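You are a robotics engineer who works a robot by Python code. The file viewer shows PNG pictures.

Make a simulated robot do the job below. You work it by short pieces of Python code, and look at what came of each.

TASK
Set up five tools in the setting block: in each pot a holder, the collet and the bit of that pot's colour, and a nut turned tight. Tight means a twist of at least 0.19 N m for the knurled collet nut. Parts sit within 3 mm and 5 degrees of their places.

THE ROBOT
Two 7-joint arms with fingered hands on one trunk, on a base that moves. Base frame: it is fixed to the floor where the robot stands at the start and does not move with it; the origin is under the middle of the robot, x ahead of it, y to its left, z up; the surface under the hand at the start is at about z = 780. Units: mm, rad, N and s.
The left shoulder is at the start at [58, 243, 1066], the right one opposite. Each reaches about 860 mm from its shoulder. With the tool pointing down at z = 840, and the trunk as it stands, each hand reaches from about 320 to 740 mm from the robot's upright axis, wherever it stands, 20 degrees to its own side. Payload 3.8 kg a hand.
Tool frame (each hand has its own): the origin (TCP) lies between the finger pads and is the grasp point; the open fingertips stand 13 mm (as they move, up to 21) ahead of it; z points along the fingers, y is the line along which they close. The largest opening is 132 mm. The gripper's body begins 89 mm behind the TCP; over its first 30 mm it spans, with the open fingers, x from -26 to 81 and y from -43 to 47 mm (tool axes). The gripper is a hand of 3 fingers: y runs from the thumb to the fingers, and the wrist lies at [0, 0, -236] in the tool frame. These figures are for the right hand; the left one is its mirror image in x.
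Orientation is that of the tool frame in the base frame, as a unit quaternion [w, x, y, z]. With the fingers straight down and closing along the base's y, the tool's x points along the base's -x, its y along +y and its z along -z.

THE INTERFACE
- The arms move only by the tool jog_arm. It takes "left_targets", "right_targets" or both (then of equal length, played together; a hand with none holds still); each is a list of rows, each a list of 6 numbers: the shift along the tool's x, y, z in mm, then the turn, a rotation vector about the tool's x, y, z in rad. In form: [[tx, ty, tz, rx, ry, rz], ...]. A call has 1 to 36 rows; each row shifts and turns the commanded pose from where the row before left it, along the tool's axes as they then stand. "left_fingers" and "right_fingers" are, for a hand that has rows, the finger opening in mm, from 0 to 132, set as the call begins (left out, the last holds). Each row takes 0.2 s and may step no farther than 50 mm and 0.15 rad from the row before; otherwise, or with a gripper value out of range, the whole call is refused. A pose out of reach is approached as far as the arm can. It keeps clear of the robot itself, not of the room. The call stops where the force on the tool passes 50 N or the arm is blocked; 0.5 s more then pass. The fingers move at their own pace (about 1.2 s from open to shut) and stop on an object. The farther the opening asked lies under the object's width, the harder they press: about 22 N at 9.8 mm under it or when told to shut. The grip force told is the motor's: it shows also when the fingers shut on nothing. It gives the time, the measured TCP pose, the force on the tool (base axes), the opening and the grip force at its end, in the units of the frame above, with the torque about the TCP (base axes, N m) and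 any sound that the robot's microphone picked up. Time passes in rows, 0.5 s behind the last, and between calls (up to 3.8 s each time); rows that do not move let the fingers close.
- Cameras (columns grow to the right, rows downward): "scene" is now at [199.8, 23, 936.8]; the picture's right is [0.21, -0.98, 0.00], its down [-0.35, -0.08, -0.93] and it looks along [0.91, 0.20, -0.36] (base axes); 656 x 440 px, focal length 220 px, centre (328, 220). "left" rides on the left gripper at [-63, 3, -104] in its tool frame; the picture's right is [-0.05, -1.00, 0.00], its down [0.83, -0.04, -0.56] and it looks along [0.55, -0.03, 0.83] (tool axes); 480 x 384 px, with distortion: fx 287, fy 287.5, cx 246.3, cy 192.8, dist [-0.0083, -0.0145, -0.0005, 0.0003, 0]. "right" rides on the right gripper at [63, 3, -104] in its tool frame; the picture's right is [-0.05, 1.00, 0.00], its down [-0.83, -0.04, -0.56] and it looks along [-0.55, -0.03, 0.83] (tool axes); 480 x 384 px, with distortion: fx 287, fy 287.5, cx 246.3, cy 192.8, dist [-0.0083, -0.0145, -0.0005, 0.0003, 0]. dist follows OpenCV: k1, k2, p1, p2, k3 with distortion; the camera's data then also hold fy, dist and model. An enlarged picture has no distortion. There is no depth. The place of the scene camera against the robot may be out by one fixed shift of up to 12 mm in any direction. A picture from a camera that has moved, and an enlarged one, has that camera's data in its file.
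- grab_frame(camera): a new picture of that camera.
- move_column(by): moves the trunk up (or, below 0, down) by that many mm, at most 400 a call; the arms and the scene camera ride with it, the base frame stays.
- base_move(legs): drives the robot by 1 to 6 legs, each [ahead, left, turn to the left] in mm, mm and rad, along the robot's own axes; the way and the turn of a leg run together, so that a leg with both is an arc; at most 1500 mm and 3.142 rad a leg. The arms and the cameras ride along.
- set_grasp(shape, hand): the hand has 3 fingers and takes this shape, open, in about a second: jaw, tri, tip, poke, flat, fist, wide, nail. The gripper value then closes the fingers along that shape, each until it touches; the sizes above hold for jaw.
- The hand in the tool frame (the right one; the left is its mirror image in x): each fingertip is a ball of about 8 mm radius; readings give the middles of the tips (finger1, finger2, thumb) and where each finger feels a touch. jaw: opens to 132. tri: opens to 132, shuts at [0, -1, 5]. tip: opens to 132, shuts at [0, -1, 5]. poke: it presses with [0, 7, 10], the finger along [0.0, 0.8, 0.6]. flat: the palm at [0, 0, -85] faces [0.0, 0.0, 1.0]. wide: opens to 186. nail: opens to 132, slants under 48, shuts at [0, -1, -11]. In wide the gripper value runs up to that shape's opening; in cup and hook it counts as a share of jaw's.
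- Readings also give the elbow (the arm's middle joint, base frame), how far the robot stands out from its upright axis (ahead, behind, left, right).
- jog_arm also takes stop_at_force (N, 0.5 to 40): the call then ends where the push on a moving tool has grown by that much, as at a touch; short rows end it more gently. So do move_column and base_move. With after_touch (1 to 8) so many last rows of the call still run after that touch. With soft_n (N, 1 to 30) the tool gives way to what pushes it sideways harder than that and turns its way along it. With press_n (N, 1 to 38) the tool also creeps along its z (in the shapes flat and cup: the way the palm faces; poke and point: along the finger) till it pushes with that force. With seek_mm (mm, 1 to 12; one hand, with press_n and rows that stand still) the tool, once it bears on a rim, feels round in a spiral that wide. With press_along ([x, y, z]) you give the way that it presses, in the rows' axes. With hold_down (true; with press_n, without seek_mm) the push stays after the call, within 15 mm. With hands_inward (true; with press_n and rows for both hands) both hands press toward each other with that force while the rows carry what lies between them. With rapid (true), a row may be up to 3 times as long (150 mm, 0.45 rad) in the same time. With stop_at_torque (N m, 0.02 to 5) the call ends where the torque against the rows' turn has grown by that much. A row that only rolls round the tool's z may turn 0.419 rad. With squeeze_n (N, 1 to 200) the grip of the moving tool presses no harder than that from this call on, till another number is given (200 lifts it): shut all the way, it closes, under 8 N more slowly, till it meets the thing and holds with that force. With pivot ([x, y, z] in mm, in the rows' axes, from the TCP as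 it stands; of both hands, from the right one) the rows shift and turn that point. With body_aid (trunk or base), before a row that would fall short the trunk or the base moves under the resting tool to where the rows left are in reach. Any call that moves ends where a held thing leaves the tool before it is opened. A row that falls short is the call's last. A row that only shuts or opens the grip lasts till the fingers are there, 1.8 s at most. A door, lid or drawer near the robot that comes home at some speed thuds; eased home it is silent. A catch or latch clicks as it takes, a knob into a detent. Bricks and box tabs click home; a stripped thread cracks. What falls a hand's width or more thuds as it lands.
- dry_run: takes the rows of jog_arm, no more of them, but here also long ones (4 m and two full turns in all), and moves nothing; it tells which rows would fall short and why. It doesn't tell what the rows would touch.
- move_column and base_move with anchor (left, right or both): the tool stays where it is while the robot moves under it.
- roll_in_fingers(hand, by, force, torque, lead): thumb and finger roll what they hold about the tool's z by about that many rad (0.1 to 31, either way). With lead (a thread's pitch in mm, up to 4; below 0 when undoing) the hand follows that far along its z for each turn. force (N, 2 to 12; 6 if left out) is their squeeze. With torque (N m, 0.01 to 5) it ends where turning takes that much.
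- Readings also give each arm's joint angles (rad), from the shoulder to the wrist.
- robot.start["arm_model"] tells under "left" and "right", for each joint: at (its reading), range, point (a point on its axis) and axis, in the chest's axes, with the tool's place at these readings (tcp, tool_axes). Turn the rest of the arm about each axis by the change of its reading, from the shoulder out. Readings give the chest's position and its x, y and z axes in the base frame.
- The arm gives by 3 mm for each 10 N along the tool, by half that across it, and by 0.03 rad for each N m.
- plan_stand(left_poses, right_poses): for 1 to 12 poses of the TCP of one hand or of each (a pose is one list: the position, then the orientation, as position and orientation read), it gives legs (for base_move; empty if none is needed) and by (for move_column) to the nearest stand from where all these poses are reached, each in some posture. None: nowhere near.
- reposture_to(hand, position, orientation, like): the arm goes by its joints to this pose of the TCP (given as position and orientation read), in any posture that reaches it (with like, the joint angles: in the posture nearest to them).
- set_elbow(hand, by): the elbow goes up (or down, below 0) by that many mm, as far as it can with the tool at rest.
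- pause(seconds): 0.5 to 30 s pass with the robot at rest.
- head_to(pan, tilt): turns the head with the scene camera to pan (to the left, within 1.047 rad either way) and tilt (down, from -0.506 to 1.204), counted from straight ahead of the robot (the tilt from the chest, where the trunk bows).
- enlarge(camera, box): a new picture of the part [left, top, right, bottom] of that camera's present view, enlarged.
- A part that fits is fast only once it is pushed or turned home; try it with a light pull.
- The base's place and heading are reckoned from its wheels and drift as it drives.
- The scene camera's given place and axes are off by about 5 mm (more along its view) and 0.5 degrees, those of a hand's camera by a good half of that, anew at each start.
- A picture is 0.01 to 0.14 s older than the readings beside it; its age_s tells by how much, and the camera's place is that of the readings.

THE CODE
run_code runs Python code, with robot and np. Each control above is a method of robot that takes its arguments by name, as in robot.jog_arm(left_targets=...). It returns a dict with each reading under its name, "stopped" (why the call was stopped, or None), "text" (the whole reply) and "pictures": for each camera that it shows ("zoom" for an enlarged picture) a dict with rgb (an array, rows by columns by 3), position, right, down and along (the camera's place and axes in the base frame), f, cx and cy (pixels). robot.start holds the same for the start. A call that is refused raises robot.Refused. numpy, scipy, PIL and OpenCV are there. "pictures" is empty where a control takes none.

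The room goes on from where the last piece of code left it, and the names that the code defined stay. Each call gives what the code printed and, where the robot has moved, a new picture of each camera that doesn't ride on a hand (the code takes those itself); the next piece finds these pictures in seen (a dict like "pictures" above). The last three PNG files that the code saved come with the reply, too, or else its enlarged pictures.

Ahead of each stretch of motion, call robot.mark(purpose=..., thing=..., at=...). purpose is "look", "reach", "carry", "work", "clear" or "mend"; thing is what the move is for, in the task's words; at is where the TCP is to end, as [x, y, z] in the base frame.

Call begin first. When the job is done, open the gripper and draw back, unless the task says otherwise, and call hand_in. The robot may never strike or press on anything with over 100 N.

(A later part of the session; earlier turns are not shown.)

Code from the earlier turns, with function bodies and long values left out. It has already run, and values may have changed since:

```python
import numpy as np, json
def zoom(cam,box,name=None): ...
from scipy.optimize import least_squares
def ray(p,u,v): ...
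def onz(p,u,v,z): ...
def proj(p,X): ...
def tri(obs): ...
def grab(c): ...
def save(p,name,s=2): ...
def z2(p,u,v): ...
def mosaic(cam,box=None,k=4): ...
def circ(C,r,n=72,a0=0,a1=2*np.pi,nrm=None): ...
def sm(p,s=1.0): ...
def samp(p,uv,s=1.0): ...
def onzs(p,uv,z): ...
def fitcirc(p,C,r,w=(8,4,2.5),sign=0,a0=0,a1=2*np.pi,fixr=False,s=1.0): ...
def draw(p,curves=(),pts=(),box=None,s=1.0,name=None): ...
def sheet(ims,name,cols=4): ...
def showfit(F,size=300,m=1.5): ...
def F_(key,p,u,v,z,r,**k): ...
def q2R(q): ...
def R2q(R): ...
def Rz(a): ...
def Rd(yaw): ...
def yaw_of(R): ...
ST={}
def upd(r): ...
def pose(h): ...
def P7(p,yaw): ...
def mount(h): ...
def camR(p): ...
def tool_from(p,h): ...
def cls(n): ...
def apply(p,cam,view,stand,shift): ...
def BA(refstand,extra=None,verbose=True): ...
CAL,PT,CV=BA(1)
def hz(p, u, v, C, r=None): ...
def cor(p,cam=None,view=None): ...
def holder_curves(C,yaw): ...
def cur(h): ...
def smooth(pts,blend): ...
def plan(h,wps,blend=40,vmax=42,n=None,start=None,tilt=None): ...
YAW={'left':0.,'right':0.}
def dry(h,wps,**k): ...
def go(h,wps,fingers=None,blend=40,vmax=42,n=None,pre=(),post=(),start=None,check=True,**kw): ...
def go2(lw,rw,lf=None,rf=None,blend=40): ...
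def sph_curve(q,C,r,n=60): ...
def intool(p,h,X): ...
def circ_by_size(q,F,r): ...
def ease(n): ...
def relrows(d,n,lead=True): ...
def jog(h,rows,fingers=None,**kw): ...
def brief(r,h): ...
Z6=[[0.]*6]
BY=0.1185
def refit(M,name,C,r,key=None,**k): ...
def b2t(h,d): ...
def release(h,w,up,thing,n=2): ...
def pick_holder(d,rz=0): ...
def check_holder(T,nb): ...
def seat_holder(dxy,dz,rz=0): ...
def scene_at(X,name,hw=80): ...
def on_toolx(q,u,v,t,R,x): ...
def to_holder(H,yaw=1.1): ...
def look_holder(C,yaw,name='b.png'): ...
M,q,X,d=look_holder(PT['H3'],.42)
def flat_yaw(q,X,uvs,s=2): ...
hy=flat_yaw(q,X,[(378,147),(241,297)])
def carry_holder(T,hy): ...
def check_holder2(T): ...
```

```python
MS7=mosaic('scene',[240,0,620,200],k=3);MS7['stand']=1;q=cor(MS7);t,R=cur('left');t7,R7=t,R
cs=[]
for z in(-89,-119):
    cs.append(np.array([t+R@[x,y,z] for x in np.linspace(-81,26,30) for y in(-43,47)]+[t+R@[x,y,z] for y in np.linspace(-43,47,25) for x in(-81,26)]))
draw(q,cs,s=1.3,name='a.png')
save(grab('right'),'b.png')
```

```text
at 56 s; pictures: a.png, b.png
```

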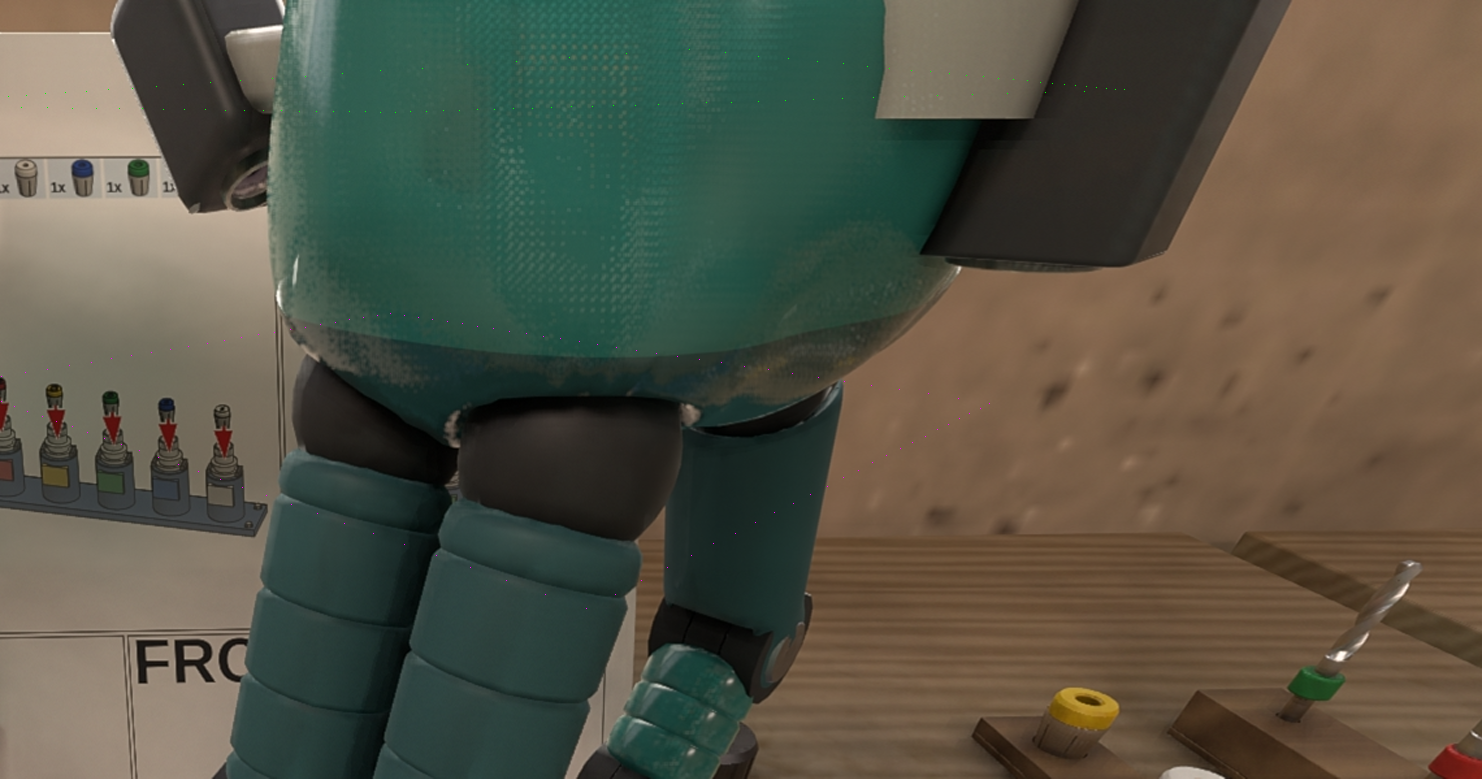

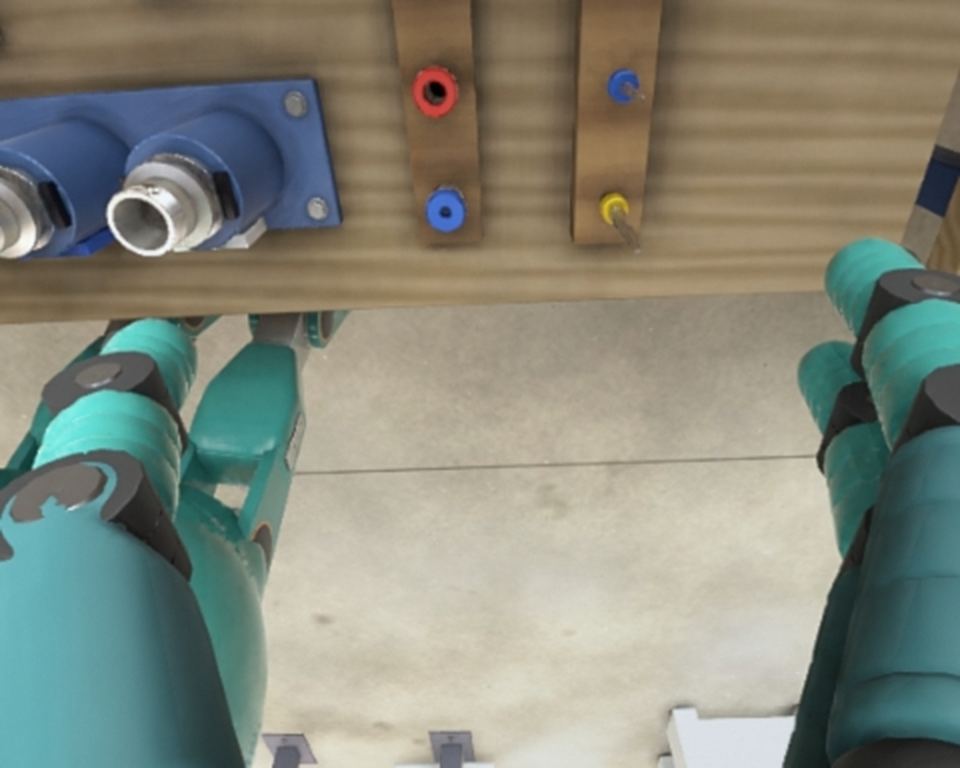

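```python
for uv in((1135,263),(1168,250),(922,253),(1290,0)):
    o,d_=ray(q,uv[0]/1.3,uv[1]/1.3);o=R.T@(o-t);d_=R.T@d_
    print(uv,[ (o+d_*(y-o[1])/d_[1]).round(0).tolist() for y in(20,10,0,-10,-20)])
release('left',48,34,'holder')
scene_at(PT['T3']+[0,0,20],'a.png');
```

```text
(1135, 263) [[44.0, 20.0, -109.0], [43.0, 10.0, -109.0], [41.0, 0.0, -108.0], [39.0, -10.0, -107.0], [38.0, -20.0, -106.0]]
(1168, 250) [[46.0, 20.0, -110.0], [44.0, 10.0, -109.0], [43.0, 0.0, -109.0], [41.0, -10.0, -108.0], [40.0, -20.0, -107.0]]
(922, 253) [[32.0, 20.0, -109.0], [29.0, 10.0, -108.0], [25.0, 0.0, -107.0], [22.0, -10.0, -107.0], [19.0, -20.0, -106.0]]
(1290, 0) [[45.0, 20.0, -121.0], [44.0, 10.0, -122.0], [43.0, 0.0, -122.0], [41.0, -10.0, -123.0], [40.0, -20.0, -124.0]]
left t 57.9 pos [368.8 143.1 945.9] yaw 0.849 lean [-0.0, -0.004] F [-1.0, 0.1, 0.5] M [-0.02, -0.02, 0.03] w 47.5 gf 0.0 stopped None
at 58 s; pictures: scene, a.png
```

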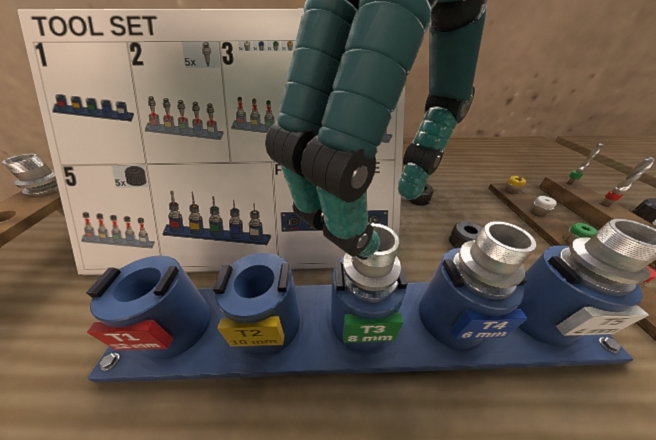

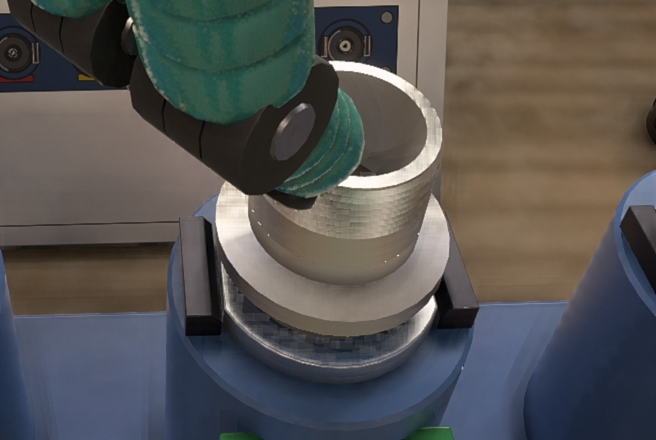

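```python
to_holder('H4')
M,q,X,d=look_holder(PT['H4'],.12)
save(grab('left'),'a.png')
```

```text
left t 61.1 pos [492.3 591.2 937. ] yaw 1.096 lean [-0.0, 0.004] F [0.3, 0.8, 0.6] M [-0.02, 0.0, 0.0] w 47.7 gf 0.2 stopped None
holder by size [489.81 592.42 906.35] on z [489.48 591.78] d [0.22 1.08] err 0.22 n 90
in tool [ 0.8   3.84 31.59]
at 61 s; pictures: scene, b.png, a.png
```

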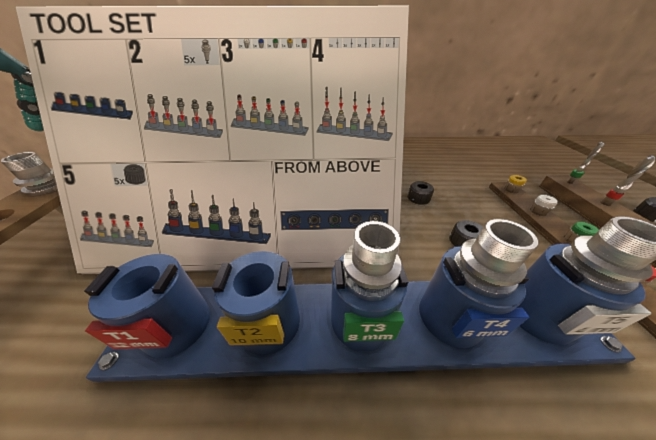

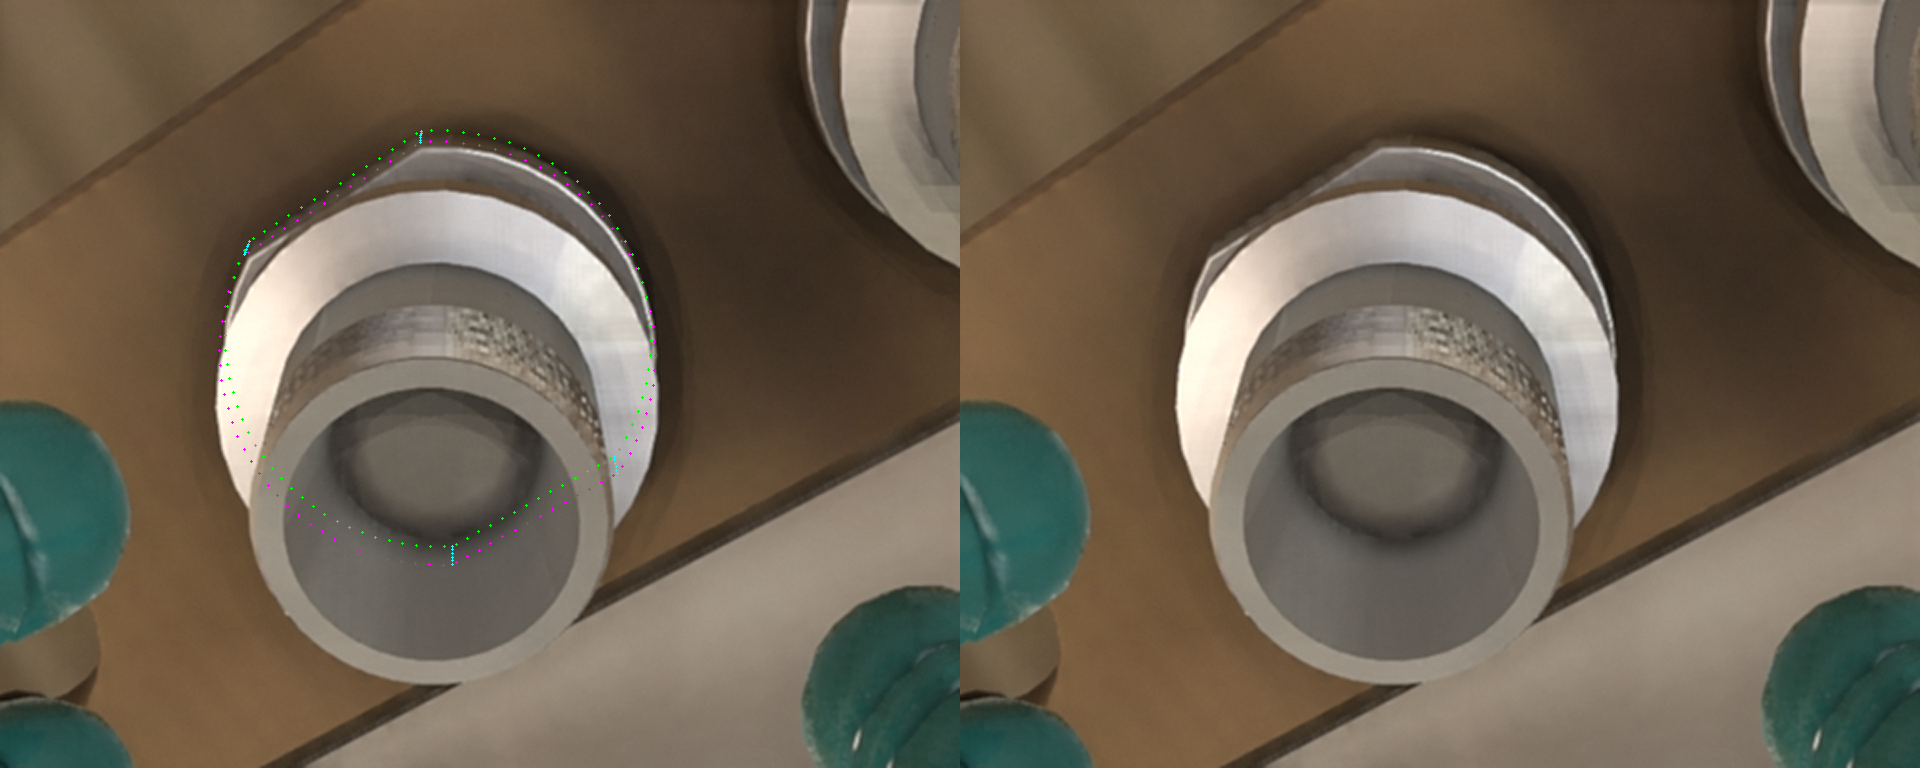

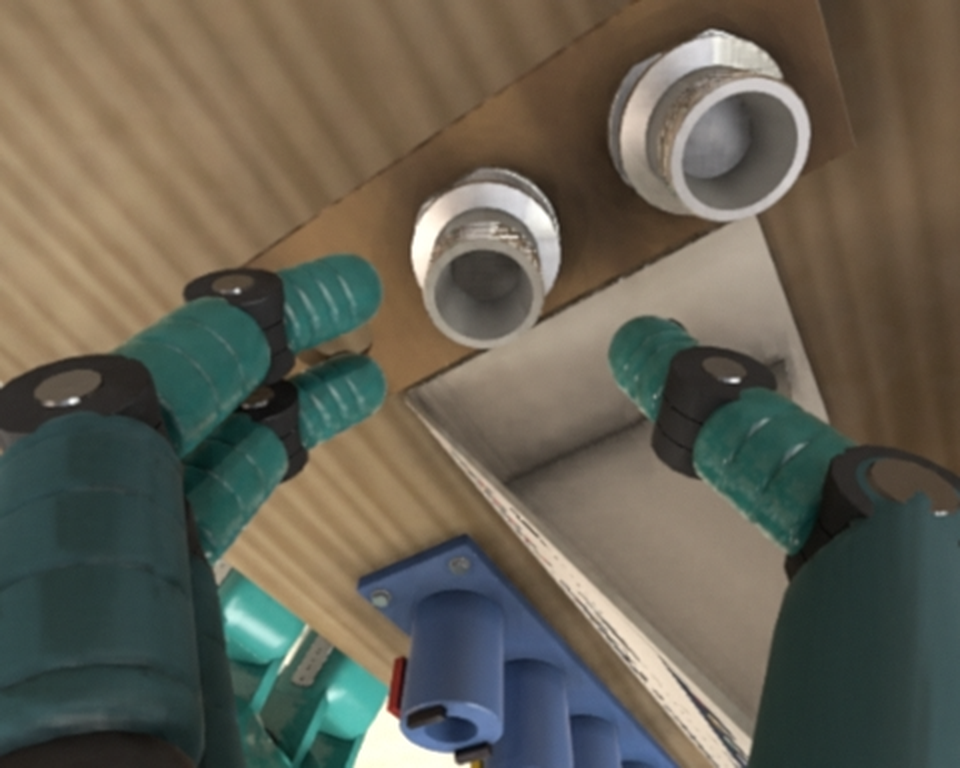

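```python
hy=flat_yaw(q,X,[(421,149),(249,259)])
def carry_holder(T,hy):
    y=YAW['left'];ye=BY+y-hy
    G=PT[T]-[1.8,0.3,0]-Rd(ye)@np.array([1.0,2.8,0]);p0,_=cur('left')
    robot.mark(purpose='carry',thing='holder',at=[G[0],G[1],911])
    wps=[[p0[0],p0[1],1003,y],[350,p0[1]-(p0[0]-350)*.118,1006,y],[G[0],G[1],1006,ye],[G[0],G[1],945,ye]]
    go('left',wps,blend=[22,55,18],vmax=40)
def check_holder2(T):
    M=mosaic('left',[165,40,325,230],k=3);M['stand']=1
    t,R=tool_from(M,'left');Ft=refit(M,'top',t+R@np.array([0.5,2.6,-6.5]),12.78);top=Ft['X'];q=cor(M);y=yaw_of(R)
    Fp=fitcirc(q,PT[T],31.2,w=(14,6,3),a0=y-.75,a1=y+.75,fixr=True);pot=Fp['C']
    Ff=fitcirc(q,top-[0,0,41],22.5,w=(10,5,3),a0=y-.8,a1=y+.1,fixr=True)
    print('pot',pot,'top',top,'flange',Ff['C'],'in tool',intool(M,'left',top))
    keys=np.array([[x,s*21.1,0] for x in np.linspace(-12,12,9) for s in(-1,1)])@Rz(BY).T
    c=proj(q,top-[0,0,42])[0]
    a=draw(q,holder_curves(top,BY)[2:]+[keys+pot,circ(pot,31.2,80)],box=[c[0]-220,c[1]-260,c[0]+220,c[1]+200],s=1.7)
    Z=scene_at(PT[T]+[0,0,25],None);qs=cor(Z);az=np.arctan2(*(qs['position']-PT[T])[1::-1])
    Fs=fitcirc(qs,PT[T],16.3,w=(8,4,2),sign=1,a0=az-1.2,a1=az+1.2,fixr=True);ps=Fs['C']
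    b=draw(qs,holder_curves(top-pot+ps,BY)[2:]+[keys+ps,circ(ps,16.3,40)],box=[100,0,560,440],s=1.8)
    sheet([a,b],'a.png');print('top-pot',top-pot,'scene pot',ps-PT[T]);return pot,top
pick_holder(d)
carry_holder('T2',hy)
pot,top=check_holder2('T2')
```

```text
len 20.75718025154111 dist 19.818159362927258 yaw by direction 0.12053376389188197 by place 0.12240942982600211
left t 62.1 pos [491.8 590.8 897. ] yaw 1.096 lean [0.001, 0.005] F [0.3, -0.1, -0.2] M [0.02, -0.02, 0.01] w 47.7 gf 0.1 stopped None
left t 63.7 pos [491.5 590.8 898.7] yaw 1.096 lean [0.001, 0.005] F [0.9, 0.5, 0.1] M [0.02, 0.03, -0.04] w 25.5 gf 13.9 stopped None
   | left_touch: [[-8.0, 15.5, 5.3], [10.1, 15.9, 5.1], [-0.3, -14.4, 4.5]]
left t 67.6 pos [361.1 237.2 944.4] yaw 1.106 lean [-0.001, 0.002] F [-0.9, 1.0, -4.4] M [0.0, -0.02, -0.01] w 24.7 gf 19.4 stopped None
   | left_touch: [[-8.4, 14.3, 4.7], [9.8, 16.5, 5.0], [1.1, -14.0, 4.1]]
top by size [356.77 237.73 951.87] on z [356.7  237.58] d [-0.72  0.12] err 0.52 n 89
pot [356.99 236.49 871.34] top [356.77 237.73 951.87] flange [357.27 237.57 910.87] in tool [ 0.56  3.3  -6.75]
top-pot [-0.22  1.24 80.53] scene pot [ 0.89 -0.11  0.  ]
at 68 s; pictures: scene, a.png
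```

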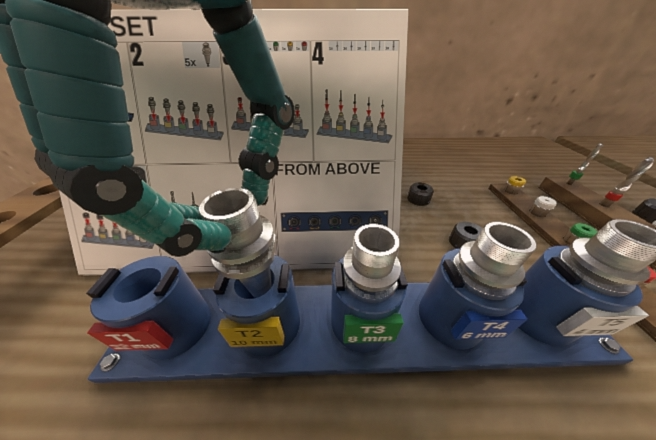

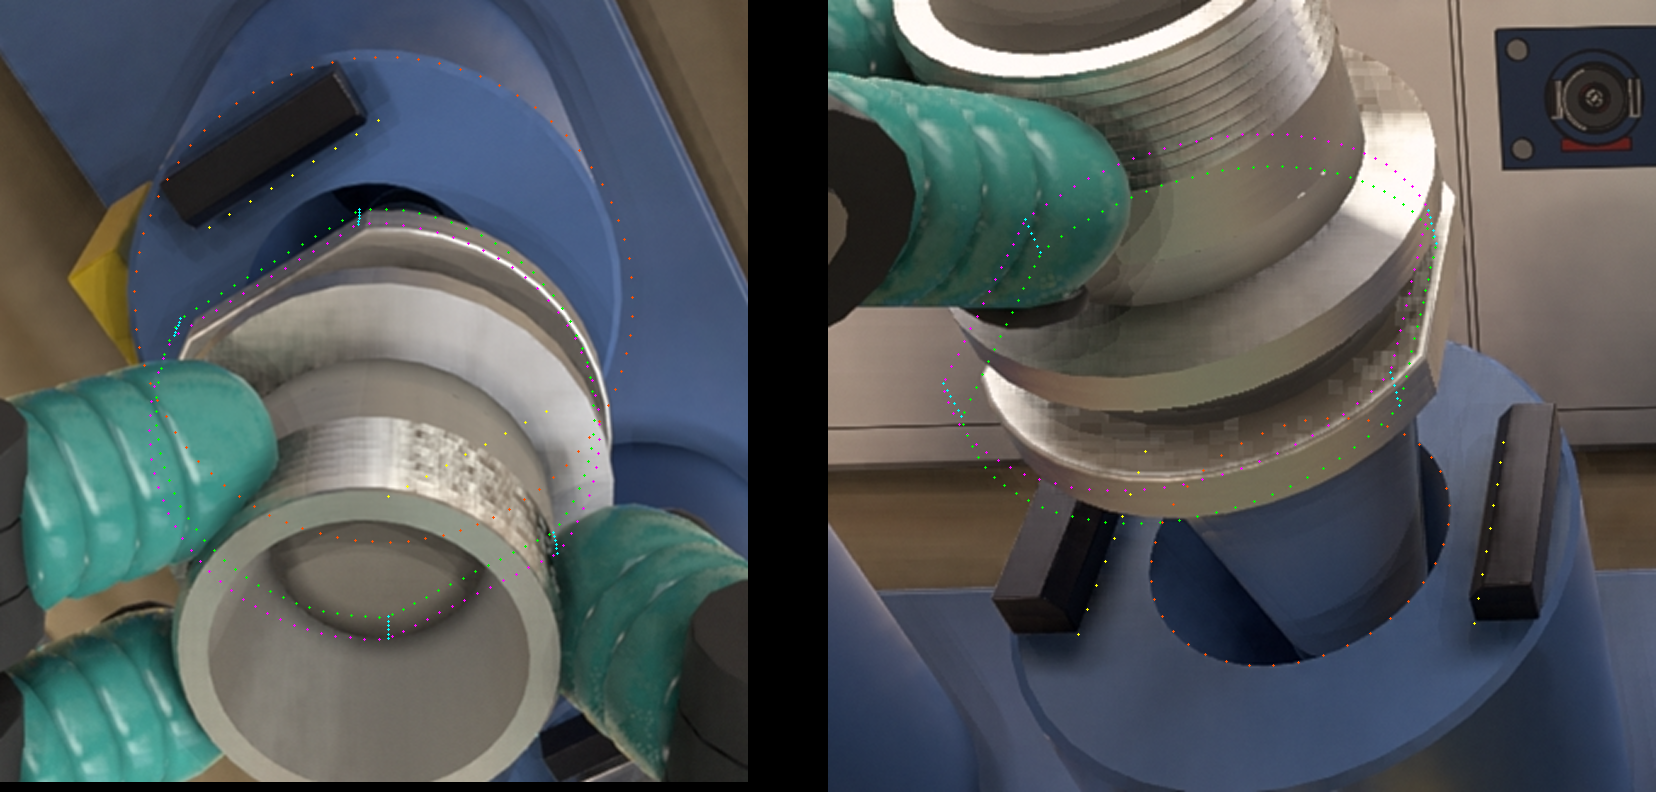

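```python
r=seat_holder([-1.8,0.2],34,0.005)
scene_at(PT['T2']+[0,0,20],'a.png');
```

```text
left t 68.3 pos [357.7 237.2 921.9] yaw 1.096 lean [0.002, 0.001] F [-0.1, -0.5, -5.1] M [0.05, -0.01, 0.0] w 24.7 gf 19.6 stopped None
   | left_touch: [[-8.8, 15.0, 4.8], [10.5, 15.7, 5.0], [0.8, -13.7, 3.9]]
left t 69.8 pos [359.3 238.2 909.5] yaw 1.096 lean [0.0, 0.0] F [0.7, 0.7, -2.5] M [0.03, 0.03, -0.02] w 25.2 gf 19.9 stopped stopped in row 5 (left hand): the force on the tool changed by as much as was asked; the commanded pose now lies on the row's line, as far along as the tool got
   | left_touch: [[-8.4, 13.6, 4.9], [10.4, 15.9, 5.4], [1.6, -13.7, 2.8]]
   | stopped in row 5 (left hand): the force on the tool changed by as much as was asked; the commanded pose now lies on the row's line, as far along as the tool got
at 70 s; pictures: scene, a.png
```

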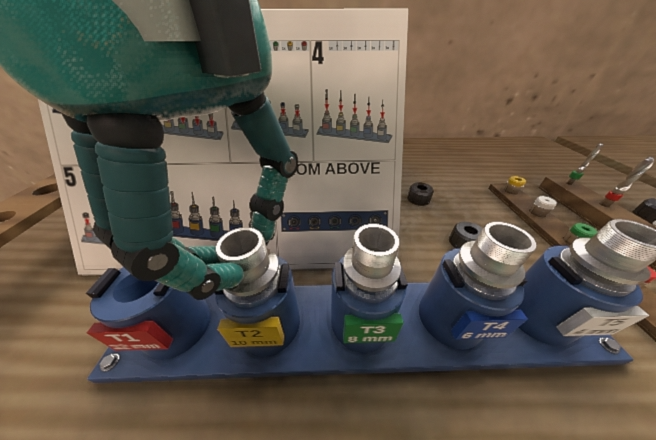

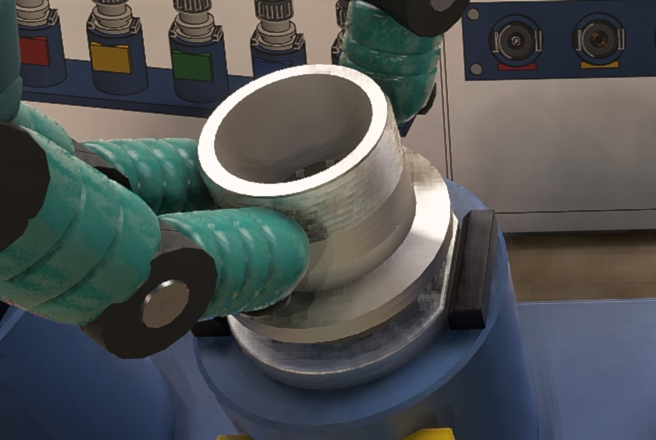

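```python
release('left',48,34,'holder')
PT['H5']=np.array([555.6,598.8,904.8])
to_holder('H5')
print(ST['left_elbow'],ST['left_joint angles'])
M,q,X,d=look_holder(PT['H5'],.12)
save(grab('left'),'a.png')
```

```text
left t 71.6 pos [357.6 237.3 943.7] yaw 1.096 lean [0.002, 0.001] F [-0.2, 0.2, -0.2] M [0.0, -0.02, 0.0] w 48.4 gf 0.1 stopped None
left t 74.9 pos [558.1 599.1 936.3] yaw 1.096 lean [-0.002, -0.001] F [0.4, -0.5, -0.4] M [-0.01, -0.02, 0.0] w 48.4 gf 0.1 stopped None
[264.2, 649.8, 1197.6] [1.333, 1.319, -1.192, 1.293, -1.489, 1.473, -0.206]
holder by size [555.67 600.17 904.41] on z [555.75 600.33] d [0.15 1.53] err 0.23 n 90
in tool [-1.41  3.41 30.35]
at 75 s; pictures: scene, b.png, a.png
```

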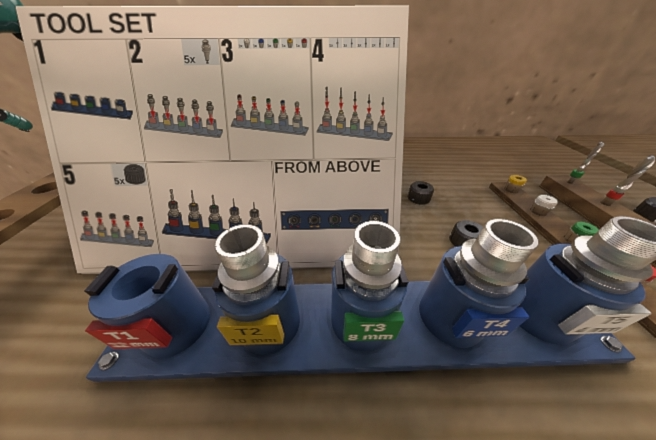

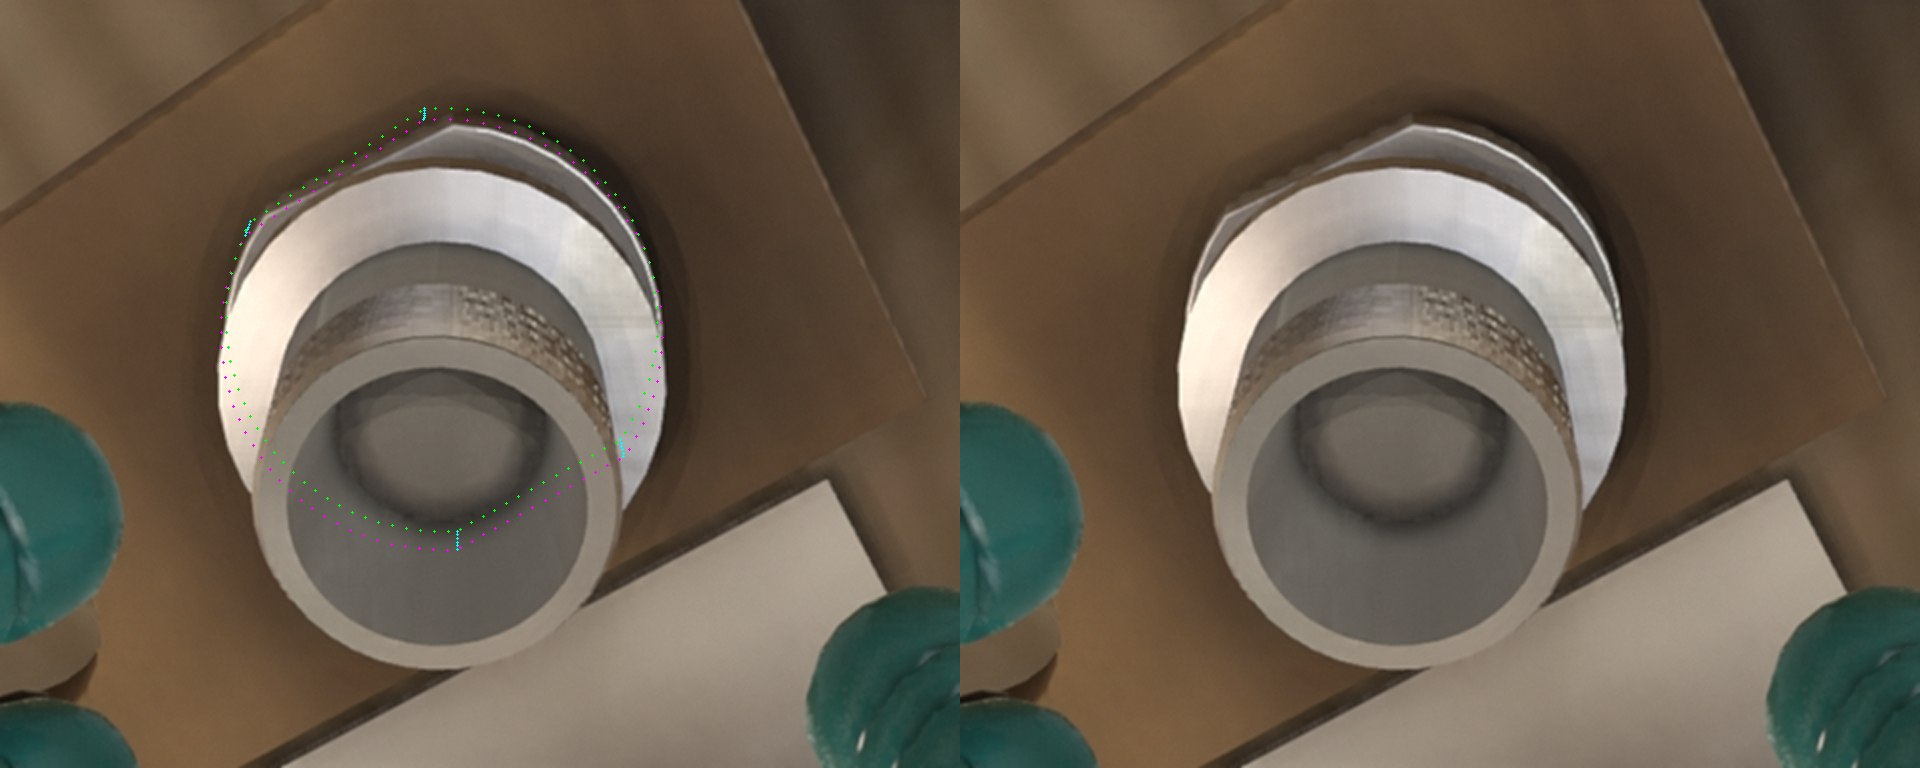

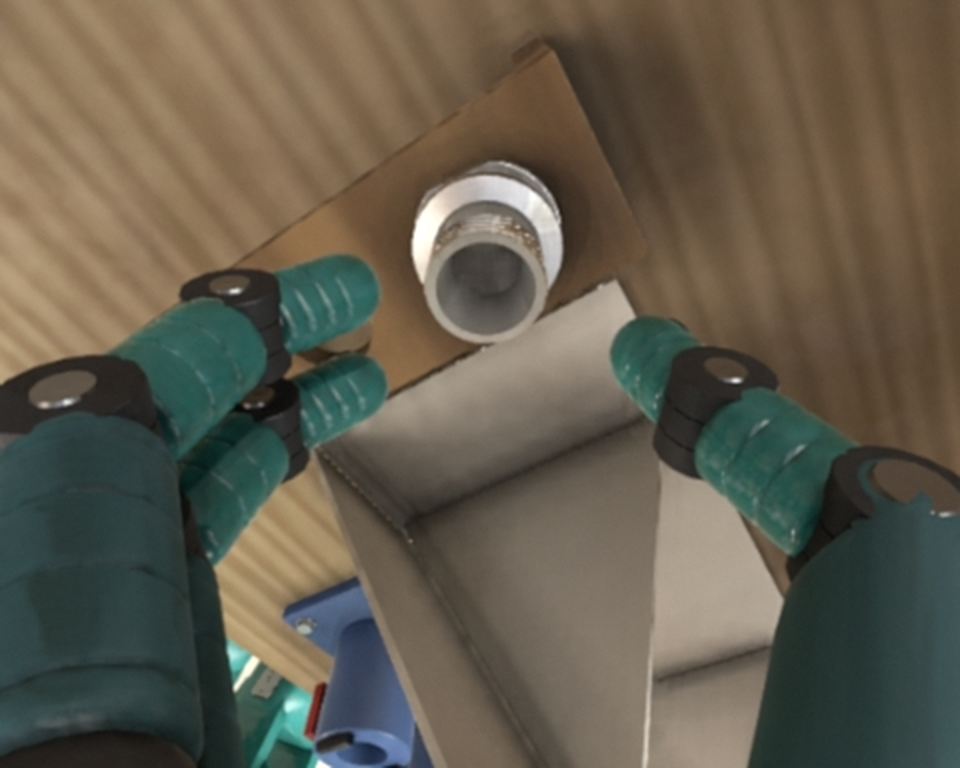

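```python
hy=flat_yaw(q,X,[(454,125),(267,216)])
pick_holder(d)
carry_holder('T1',hy)
pot,top=check_holder2('T1')
```

```text
len 20.648351861597604 dist 19.8242154577388 yaw by direction 0.005778427382339135 by place -0.010808192627516089
left t 75.8 pos [558.6 600.6 898.3] yaw 1.096 lean [0.0, 0.0] F [-0.4, 0.0, 0.0] M [0.0, -0.01, 0.03] w 48.4 gf 0.1 stopped None
left t 77.3 pos [558.6 600.8 898.4] yaw 1.096 lean [0.0, 0.0] F [-1.1, 0.9, 0.7] M [0.01, -0.01, 0.0] w 27.5 gf 9.2 stopped None
   | left_touch: [[-6.1, 14.4, 6.3], -, [1.6, -14.9, 3.5]]
left t 78.4 pos [558.8 600.2 944.5] yaw 1.101 lean [0.004, 0.0] F [0.5, -0.9, 1.1] M [-0.05, 0.02, -0.02] w 9.4 gf 20.3 stopped stopped in row 4 (left hand): the held thing left the tool; the commanded pose is now the measured one
   | stopped in row 4 (left hand): the held thing left the tool; the commanded pose is now the measured one
top by size [557.26 603.17 955.01] on z [556.19 600.85] d [0.54 0.02] err 1.45 n 45
numpy/_core/fromnumeric.py:3860: RuntimeWarning: Mean of empty slice.
  return _methods._mean(a, axis=axis, dtype=dtype,
numpy/_core/_methods.py:144: RuntimeWarning: invalid value encountered in scalar divide
  ret = ret.dtype.type(ret / rcount)
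pot [345.33 332.45 871.34] top [557.26 603.17 955.01] flange [557.52 607.32 914.01] in tool [ -2.31   2.22 -10.47]
top-pot [211.93 270.72  83.66] scene pot [1.35 0.54 0.  ]
at 79 s; pictures: scene, a.png
```

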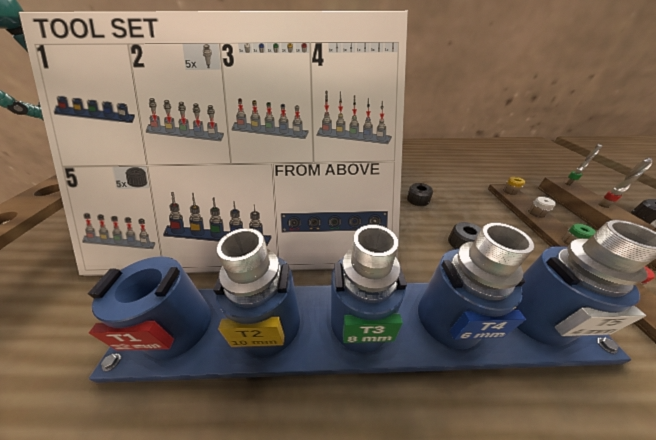

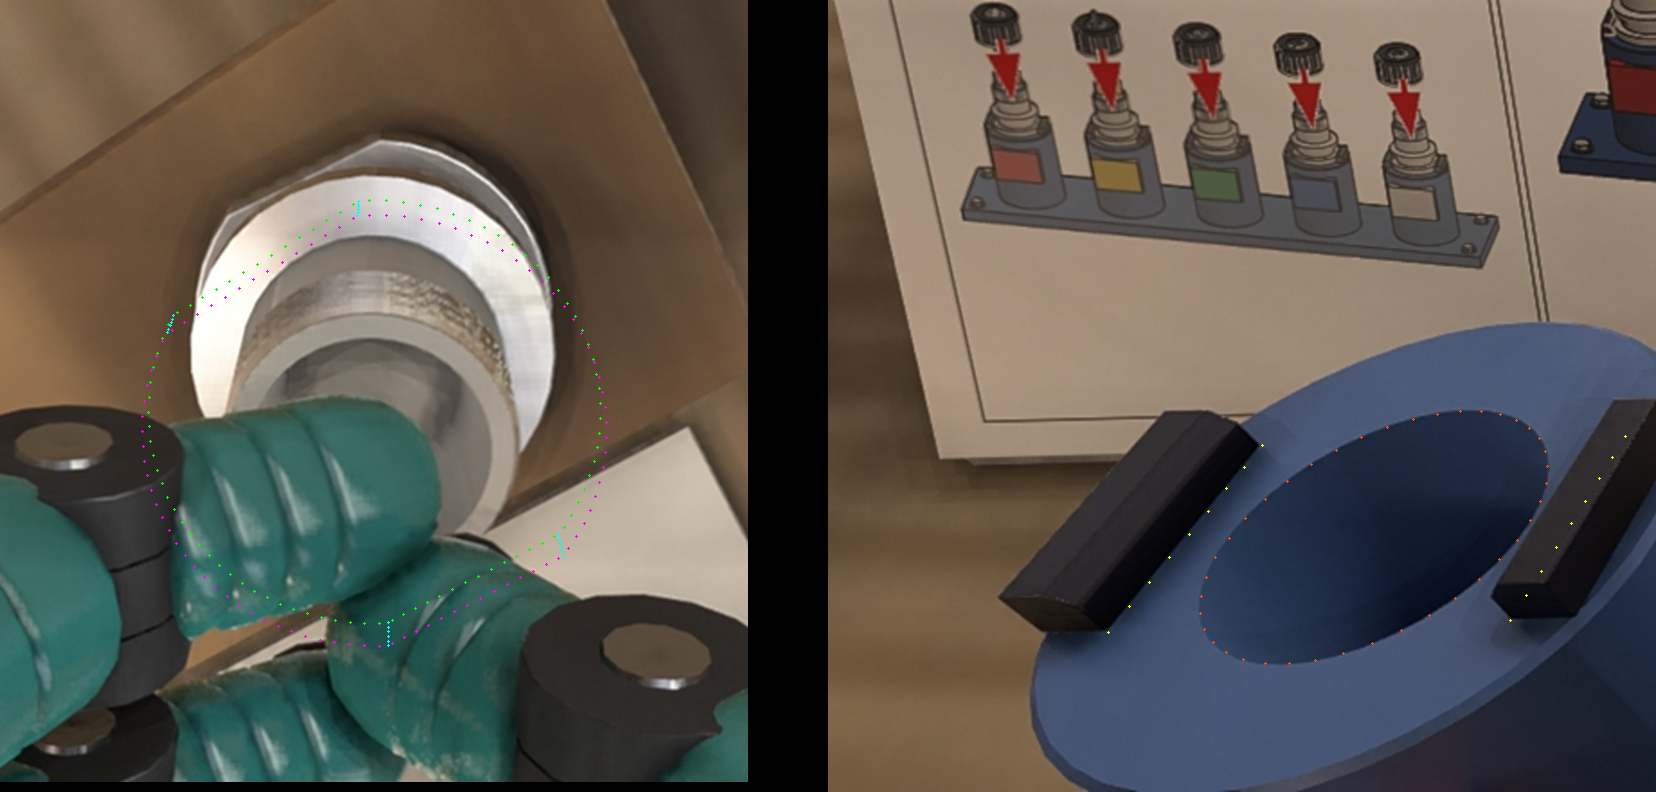

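```python
YAW['left']=1.1
robot.mark(purpose='mend',thing='holder',at=[558.6,600.6,936])
jog('left',[[0,0,3,0,0,0],[0,0,3,0,0,0],[0,0,2,0,0,0]],fingers=48)
M,q,X,d=look_holder(PT['H5'],0.0)
```

```text
left t 79.7 pos [558.7 599.1 935.6] yaw 1.103 lean [0.0, 0.0] F [0.2, 0.2, 0.4] M [0.01, -0.04, 0.0] w 46.8 gf 0.1 stopped None
holder by size [555.09 598.48 903.97] on z [555.25 598.84] d [-0.35  0.04] err 0.24 n 90
in tool [ 0.6   2.08 30.24]
at 80 s; pictures: scene, b.png
```

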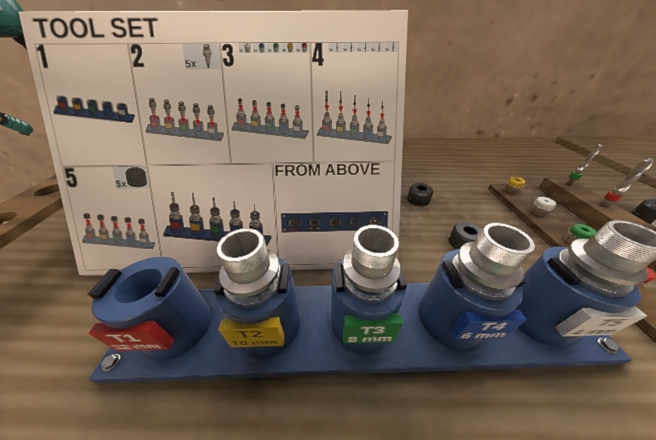

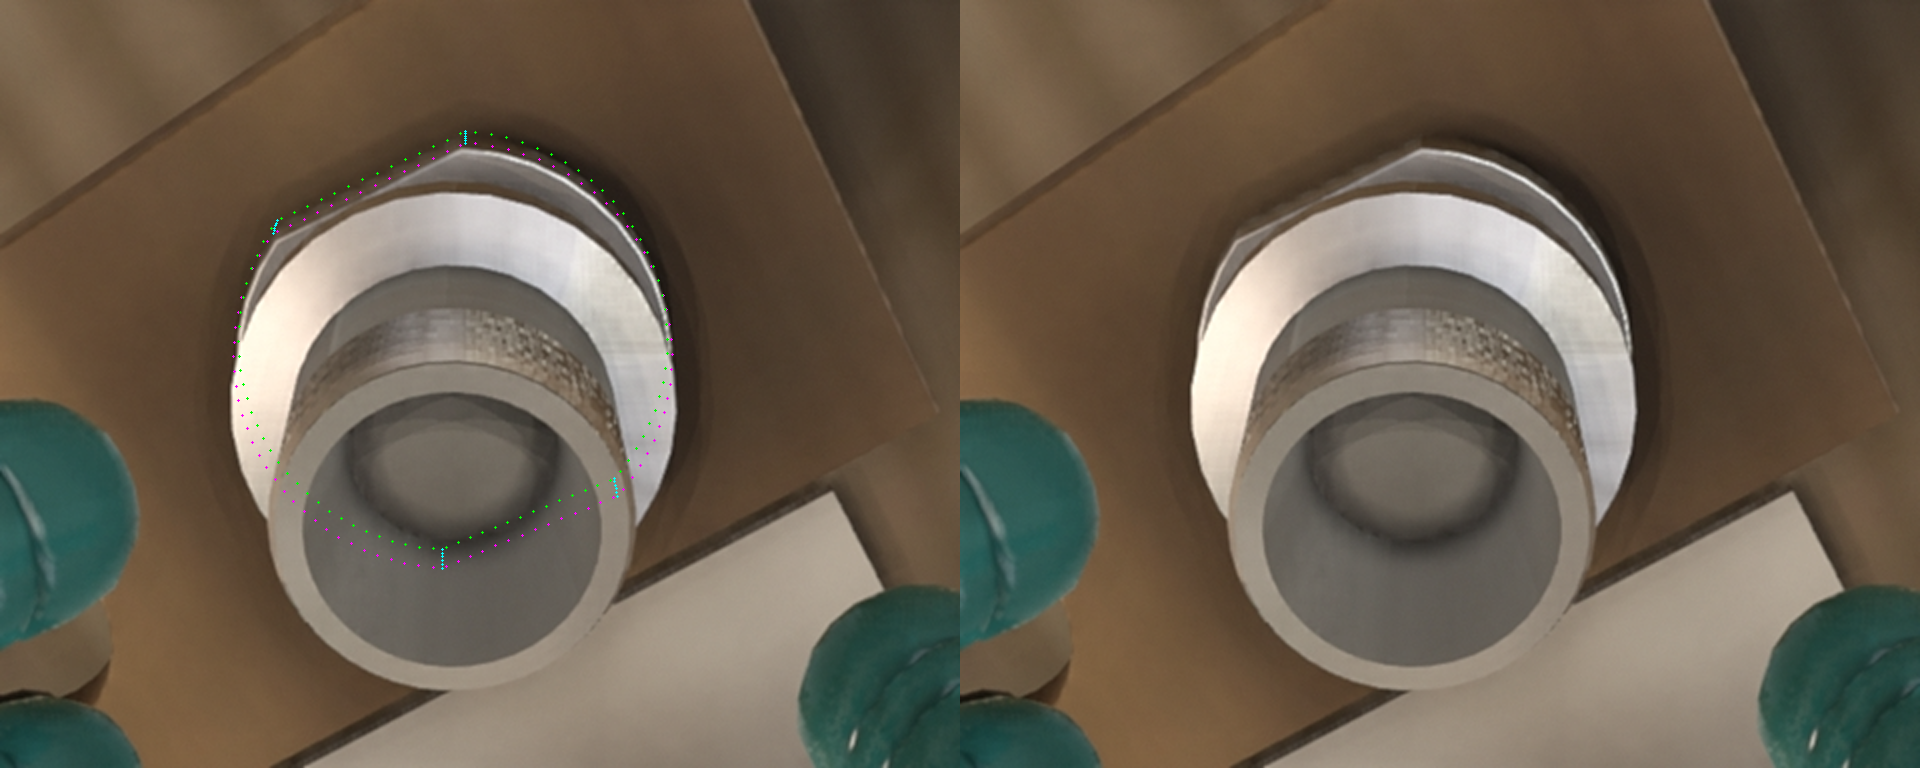

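```python
hy=flat_yaw(q,X,[(462,150),(276,241)])
robot.mark(purpose='mend',thing='holder',at=[558.6,599,898])
jog('left',relrows(np.array(d)-[0.7,2.6,-7],3))
r=jog('left',Z6*4,fingers=0,squeeze_n=20)
print(r['left_fingertips']);zoom('left',[170,110,330,238],'a.png');
```

```text
len 20.713168772435203 dist 19.79611314120273 yaw by direction 0.01526369133922123 by place 0.016682871534835053
left t 80.6 pos [557.6 599.5 898.7] yaw 1.103 lean [0.003, -0.001] F [0.2, 0.6, -1.2] M [0.01, 0.01, 0.02] w 46.7 gf 0.0 stopped None
left t 82.9 pos [558.7 600.1 898.5] yaw 1.103 lean [0.0, 0.0] F [1.3, 2.0, -0.5] M [0.03, 0.04, -0.01] w 22.7 gf 17.7 stopped None
   | left_touch: [[-6.9, 13.6, 5.4], [10.6, 17.8, 4.9], [1.0, -13.5, 4.4]]
[[-11.9, 17.6, 5.8], [11.7, 22.1, 5.4], [0.2, -19.3, 3.9]]
at 83 s; pictures: scene, a.png
```

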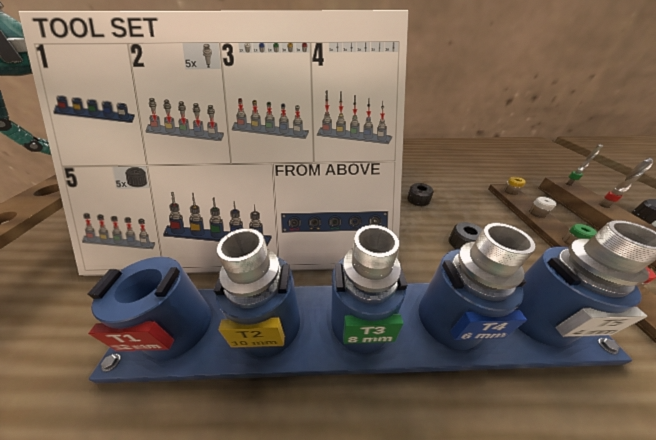

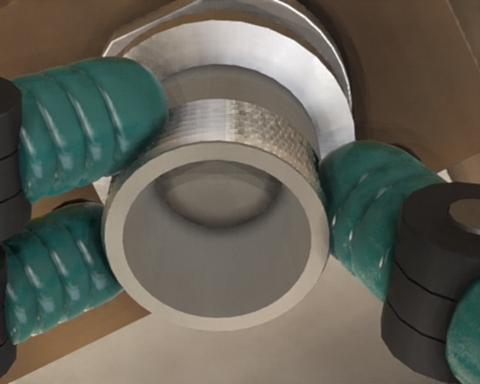

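```python
carry_holder('T1',hy)
if ST['stopped'] is None: pot,top=check_holder2('T1')
```

```text
left t 86.8 pos [346.  332.  944.6] yaw 1.203 lean [-0.002, -0.001] F [0.8, -0.6, -5.0] M [0.03, 0.0, 0.0] w 21.5 gf 20.0 stopped None
   | left_touch: [[-7.1, 12.4, 4.9], [9.9, 16.9, 5.1], [1.3, -11.3, 3.9]]
top by size [341.57 327.66 953.2 ] on z [341.68 327.95] d [-1.61 -1.19] err 0.72 n 90
pot [346.04 333.55 871.34] top [341.57 327.66 953.2 ] flange [342.12 327.52 912.2 ] in tool [ 2.5   3.66 -6.04]
top-pot [-4.47 -5.89 81.85] scene pot [1.13 0.35 0.  ]
at 87 s; pictures: scene, a.png
```

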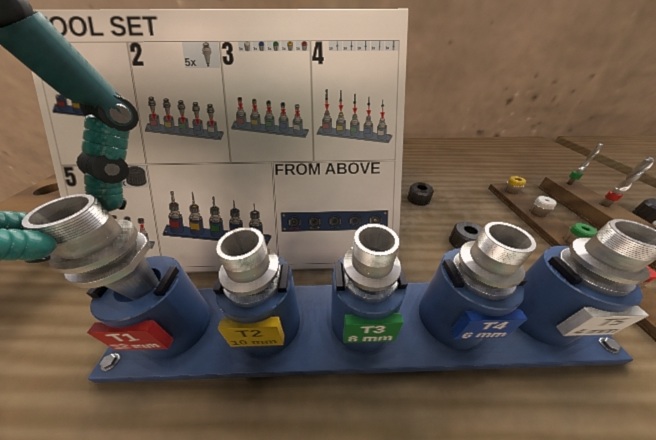

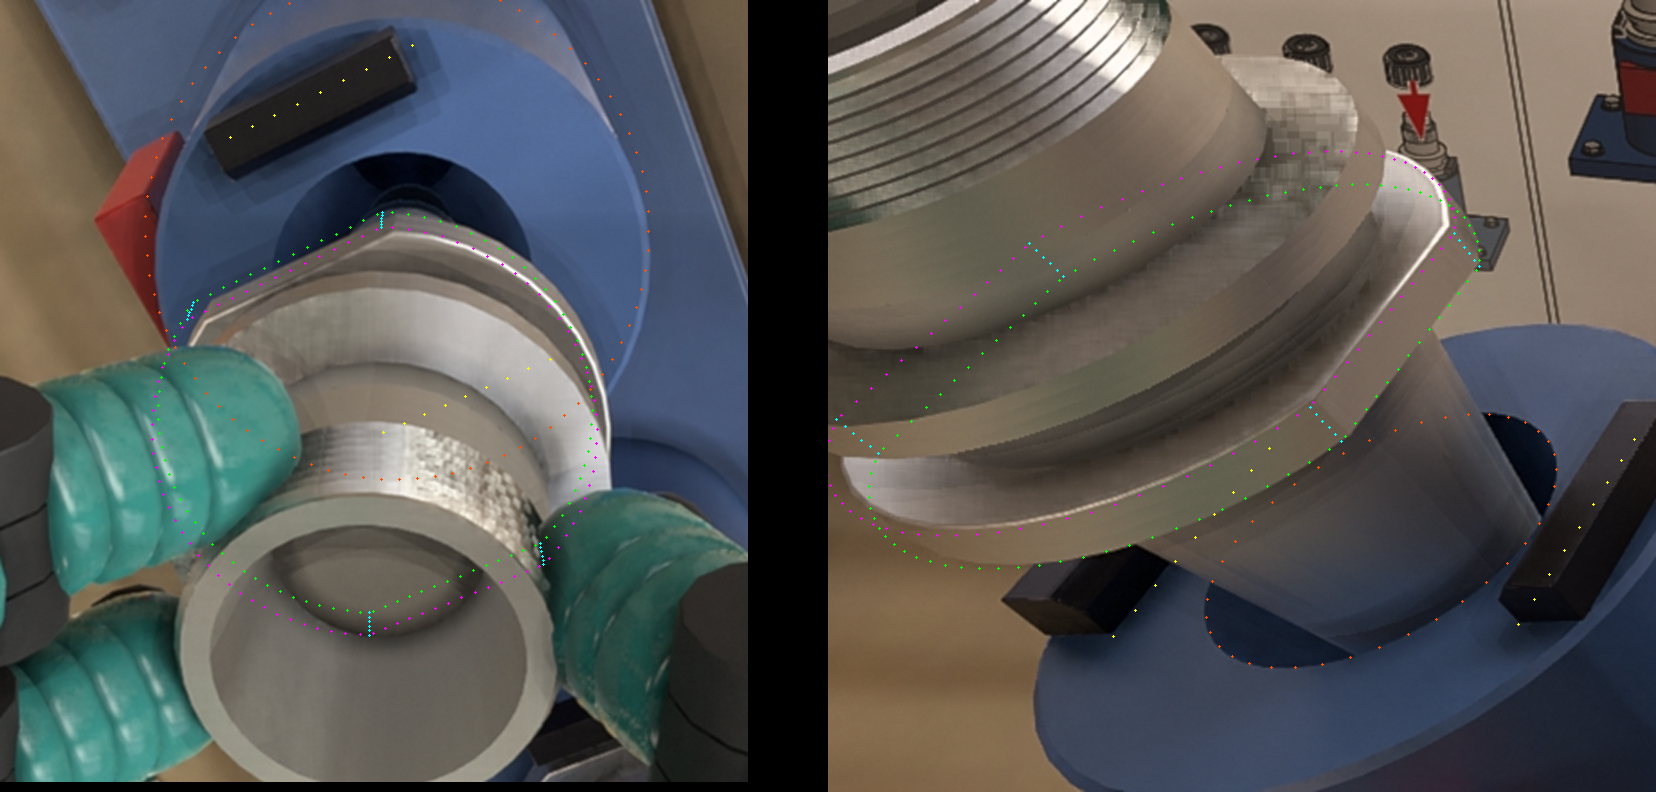

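```python
M=mosaic('left',[165,40,325,230],k=3);M['stand']=1;q=cor(M);y=1.203
Fp=fitcirc(q,PT['T1']+[-0.8,-2.5,0],16.3,w=(12,6,3),sign=1,a0=y-1.1,a1=y+1.1,fixr=True);pot=Fp['C'];print(pot,Fp['err'])
Z=scene_at(PT['T1']+[0,0,25],None);qs=cor(Z);az=np.arctan2(*(qs['position']-PT['T1'])[1::-1])
ps=fitcirc(qs,PT['T1'],16.3,w=(8,4,2),sign=1,a0=az-1.2,a1=az+1.2,fixr=True)['C']
qs2=dict(qs,position=qs['position']-ps+pot)
c=proj(q,top-[0,0,42])[0];b0=np.array([int(max(0,c[0]-220)),int(max(0,c[1]-260))])
def fl_res(x):
    P=lambda sx,sy:np.array(x[:3])+Rz(x[3])@np.array([sx*10.35,sy*19.8,0])
    return np.r_[proj(q,P(1,1))[0]-(b0+np.array([394,233])/1.7),proj(q,P(-1,1))[0]-(b0+np.array([205,323])/1.7),proj(qs2,P(1,-1))[0]-(np.array([1449-828,226])/1.8+[100,0]),proj(qs2,P(-1,-1))[0]-(np.array([1322-828,392])/1.8+[100,0])]
so=least_squares(fl_res,[*pot[:2],910,BY]);print(so.x,so.x[:3]-pot,so.fun)
```

```text
[345.35 329.54 871.34] 0.2415019822951588
[343.22 326.65 910.28   0.16] [-2.13 -2.88 38.94] [-1.1  -1.5   2.85  1.95 -0.48  1.01 -0.68 -0.13]
at 87 s; pictures: 389_zoom.png, 390_zoom.png, 392_zoom.png
```

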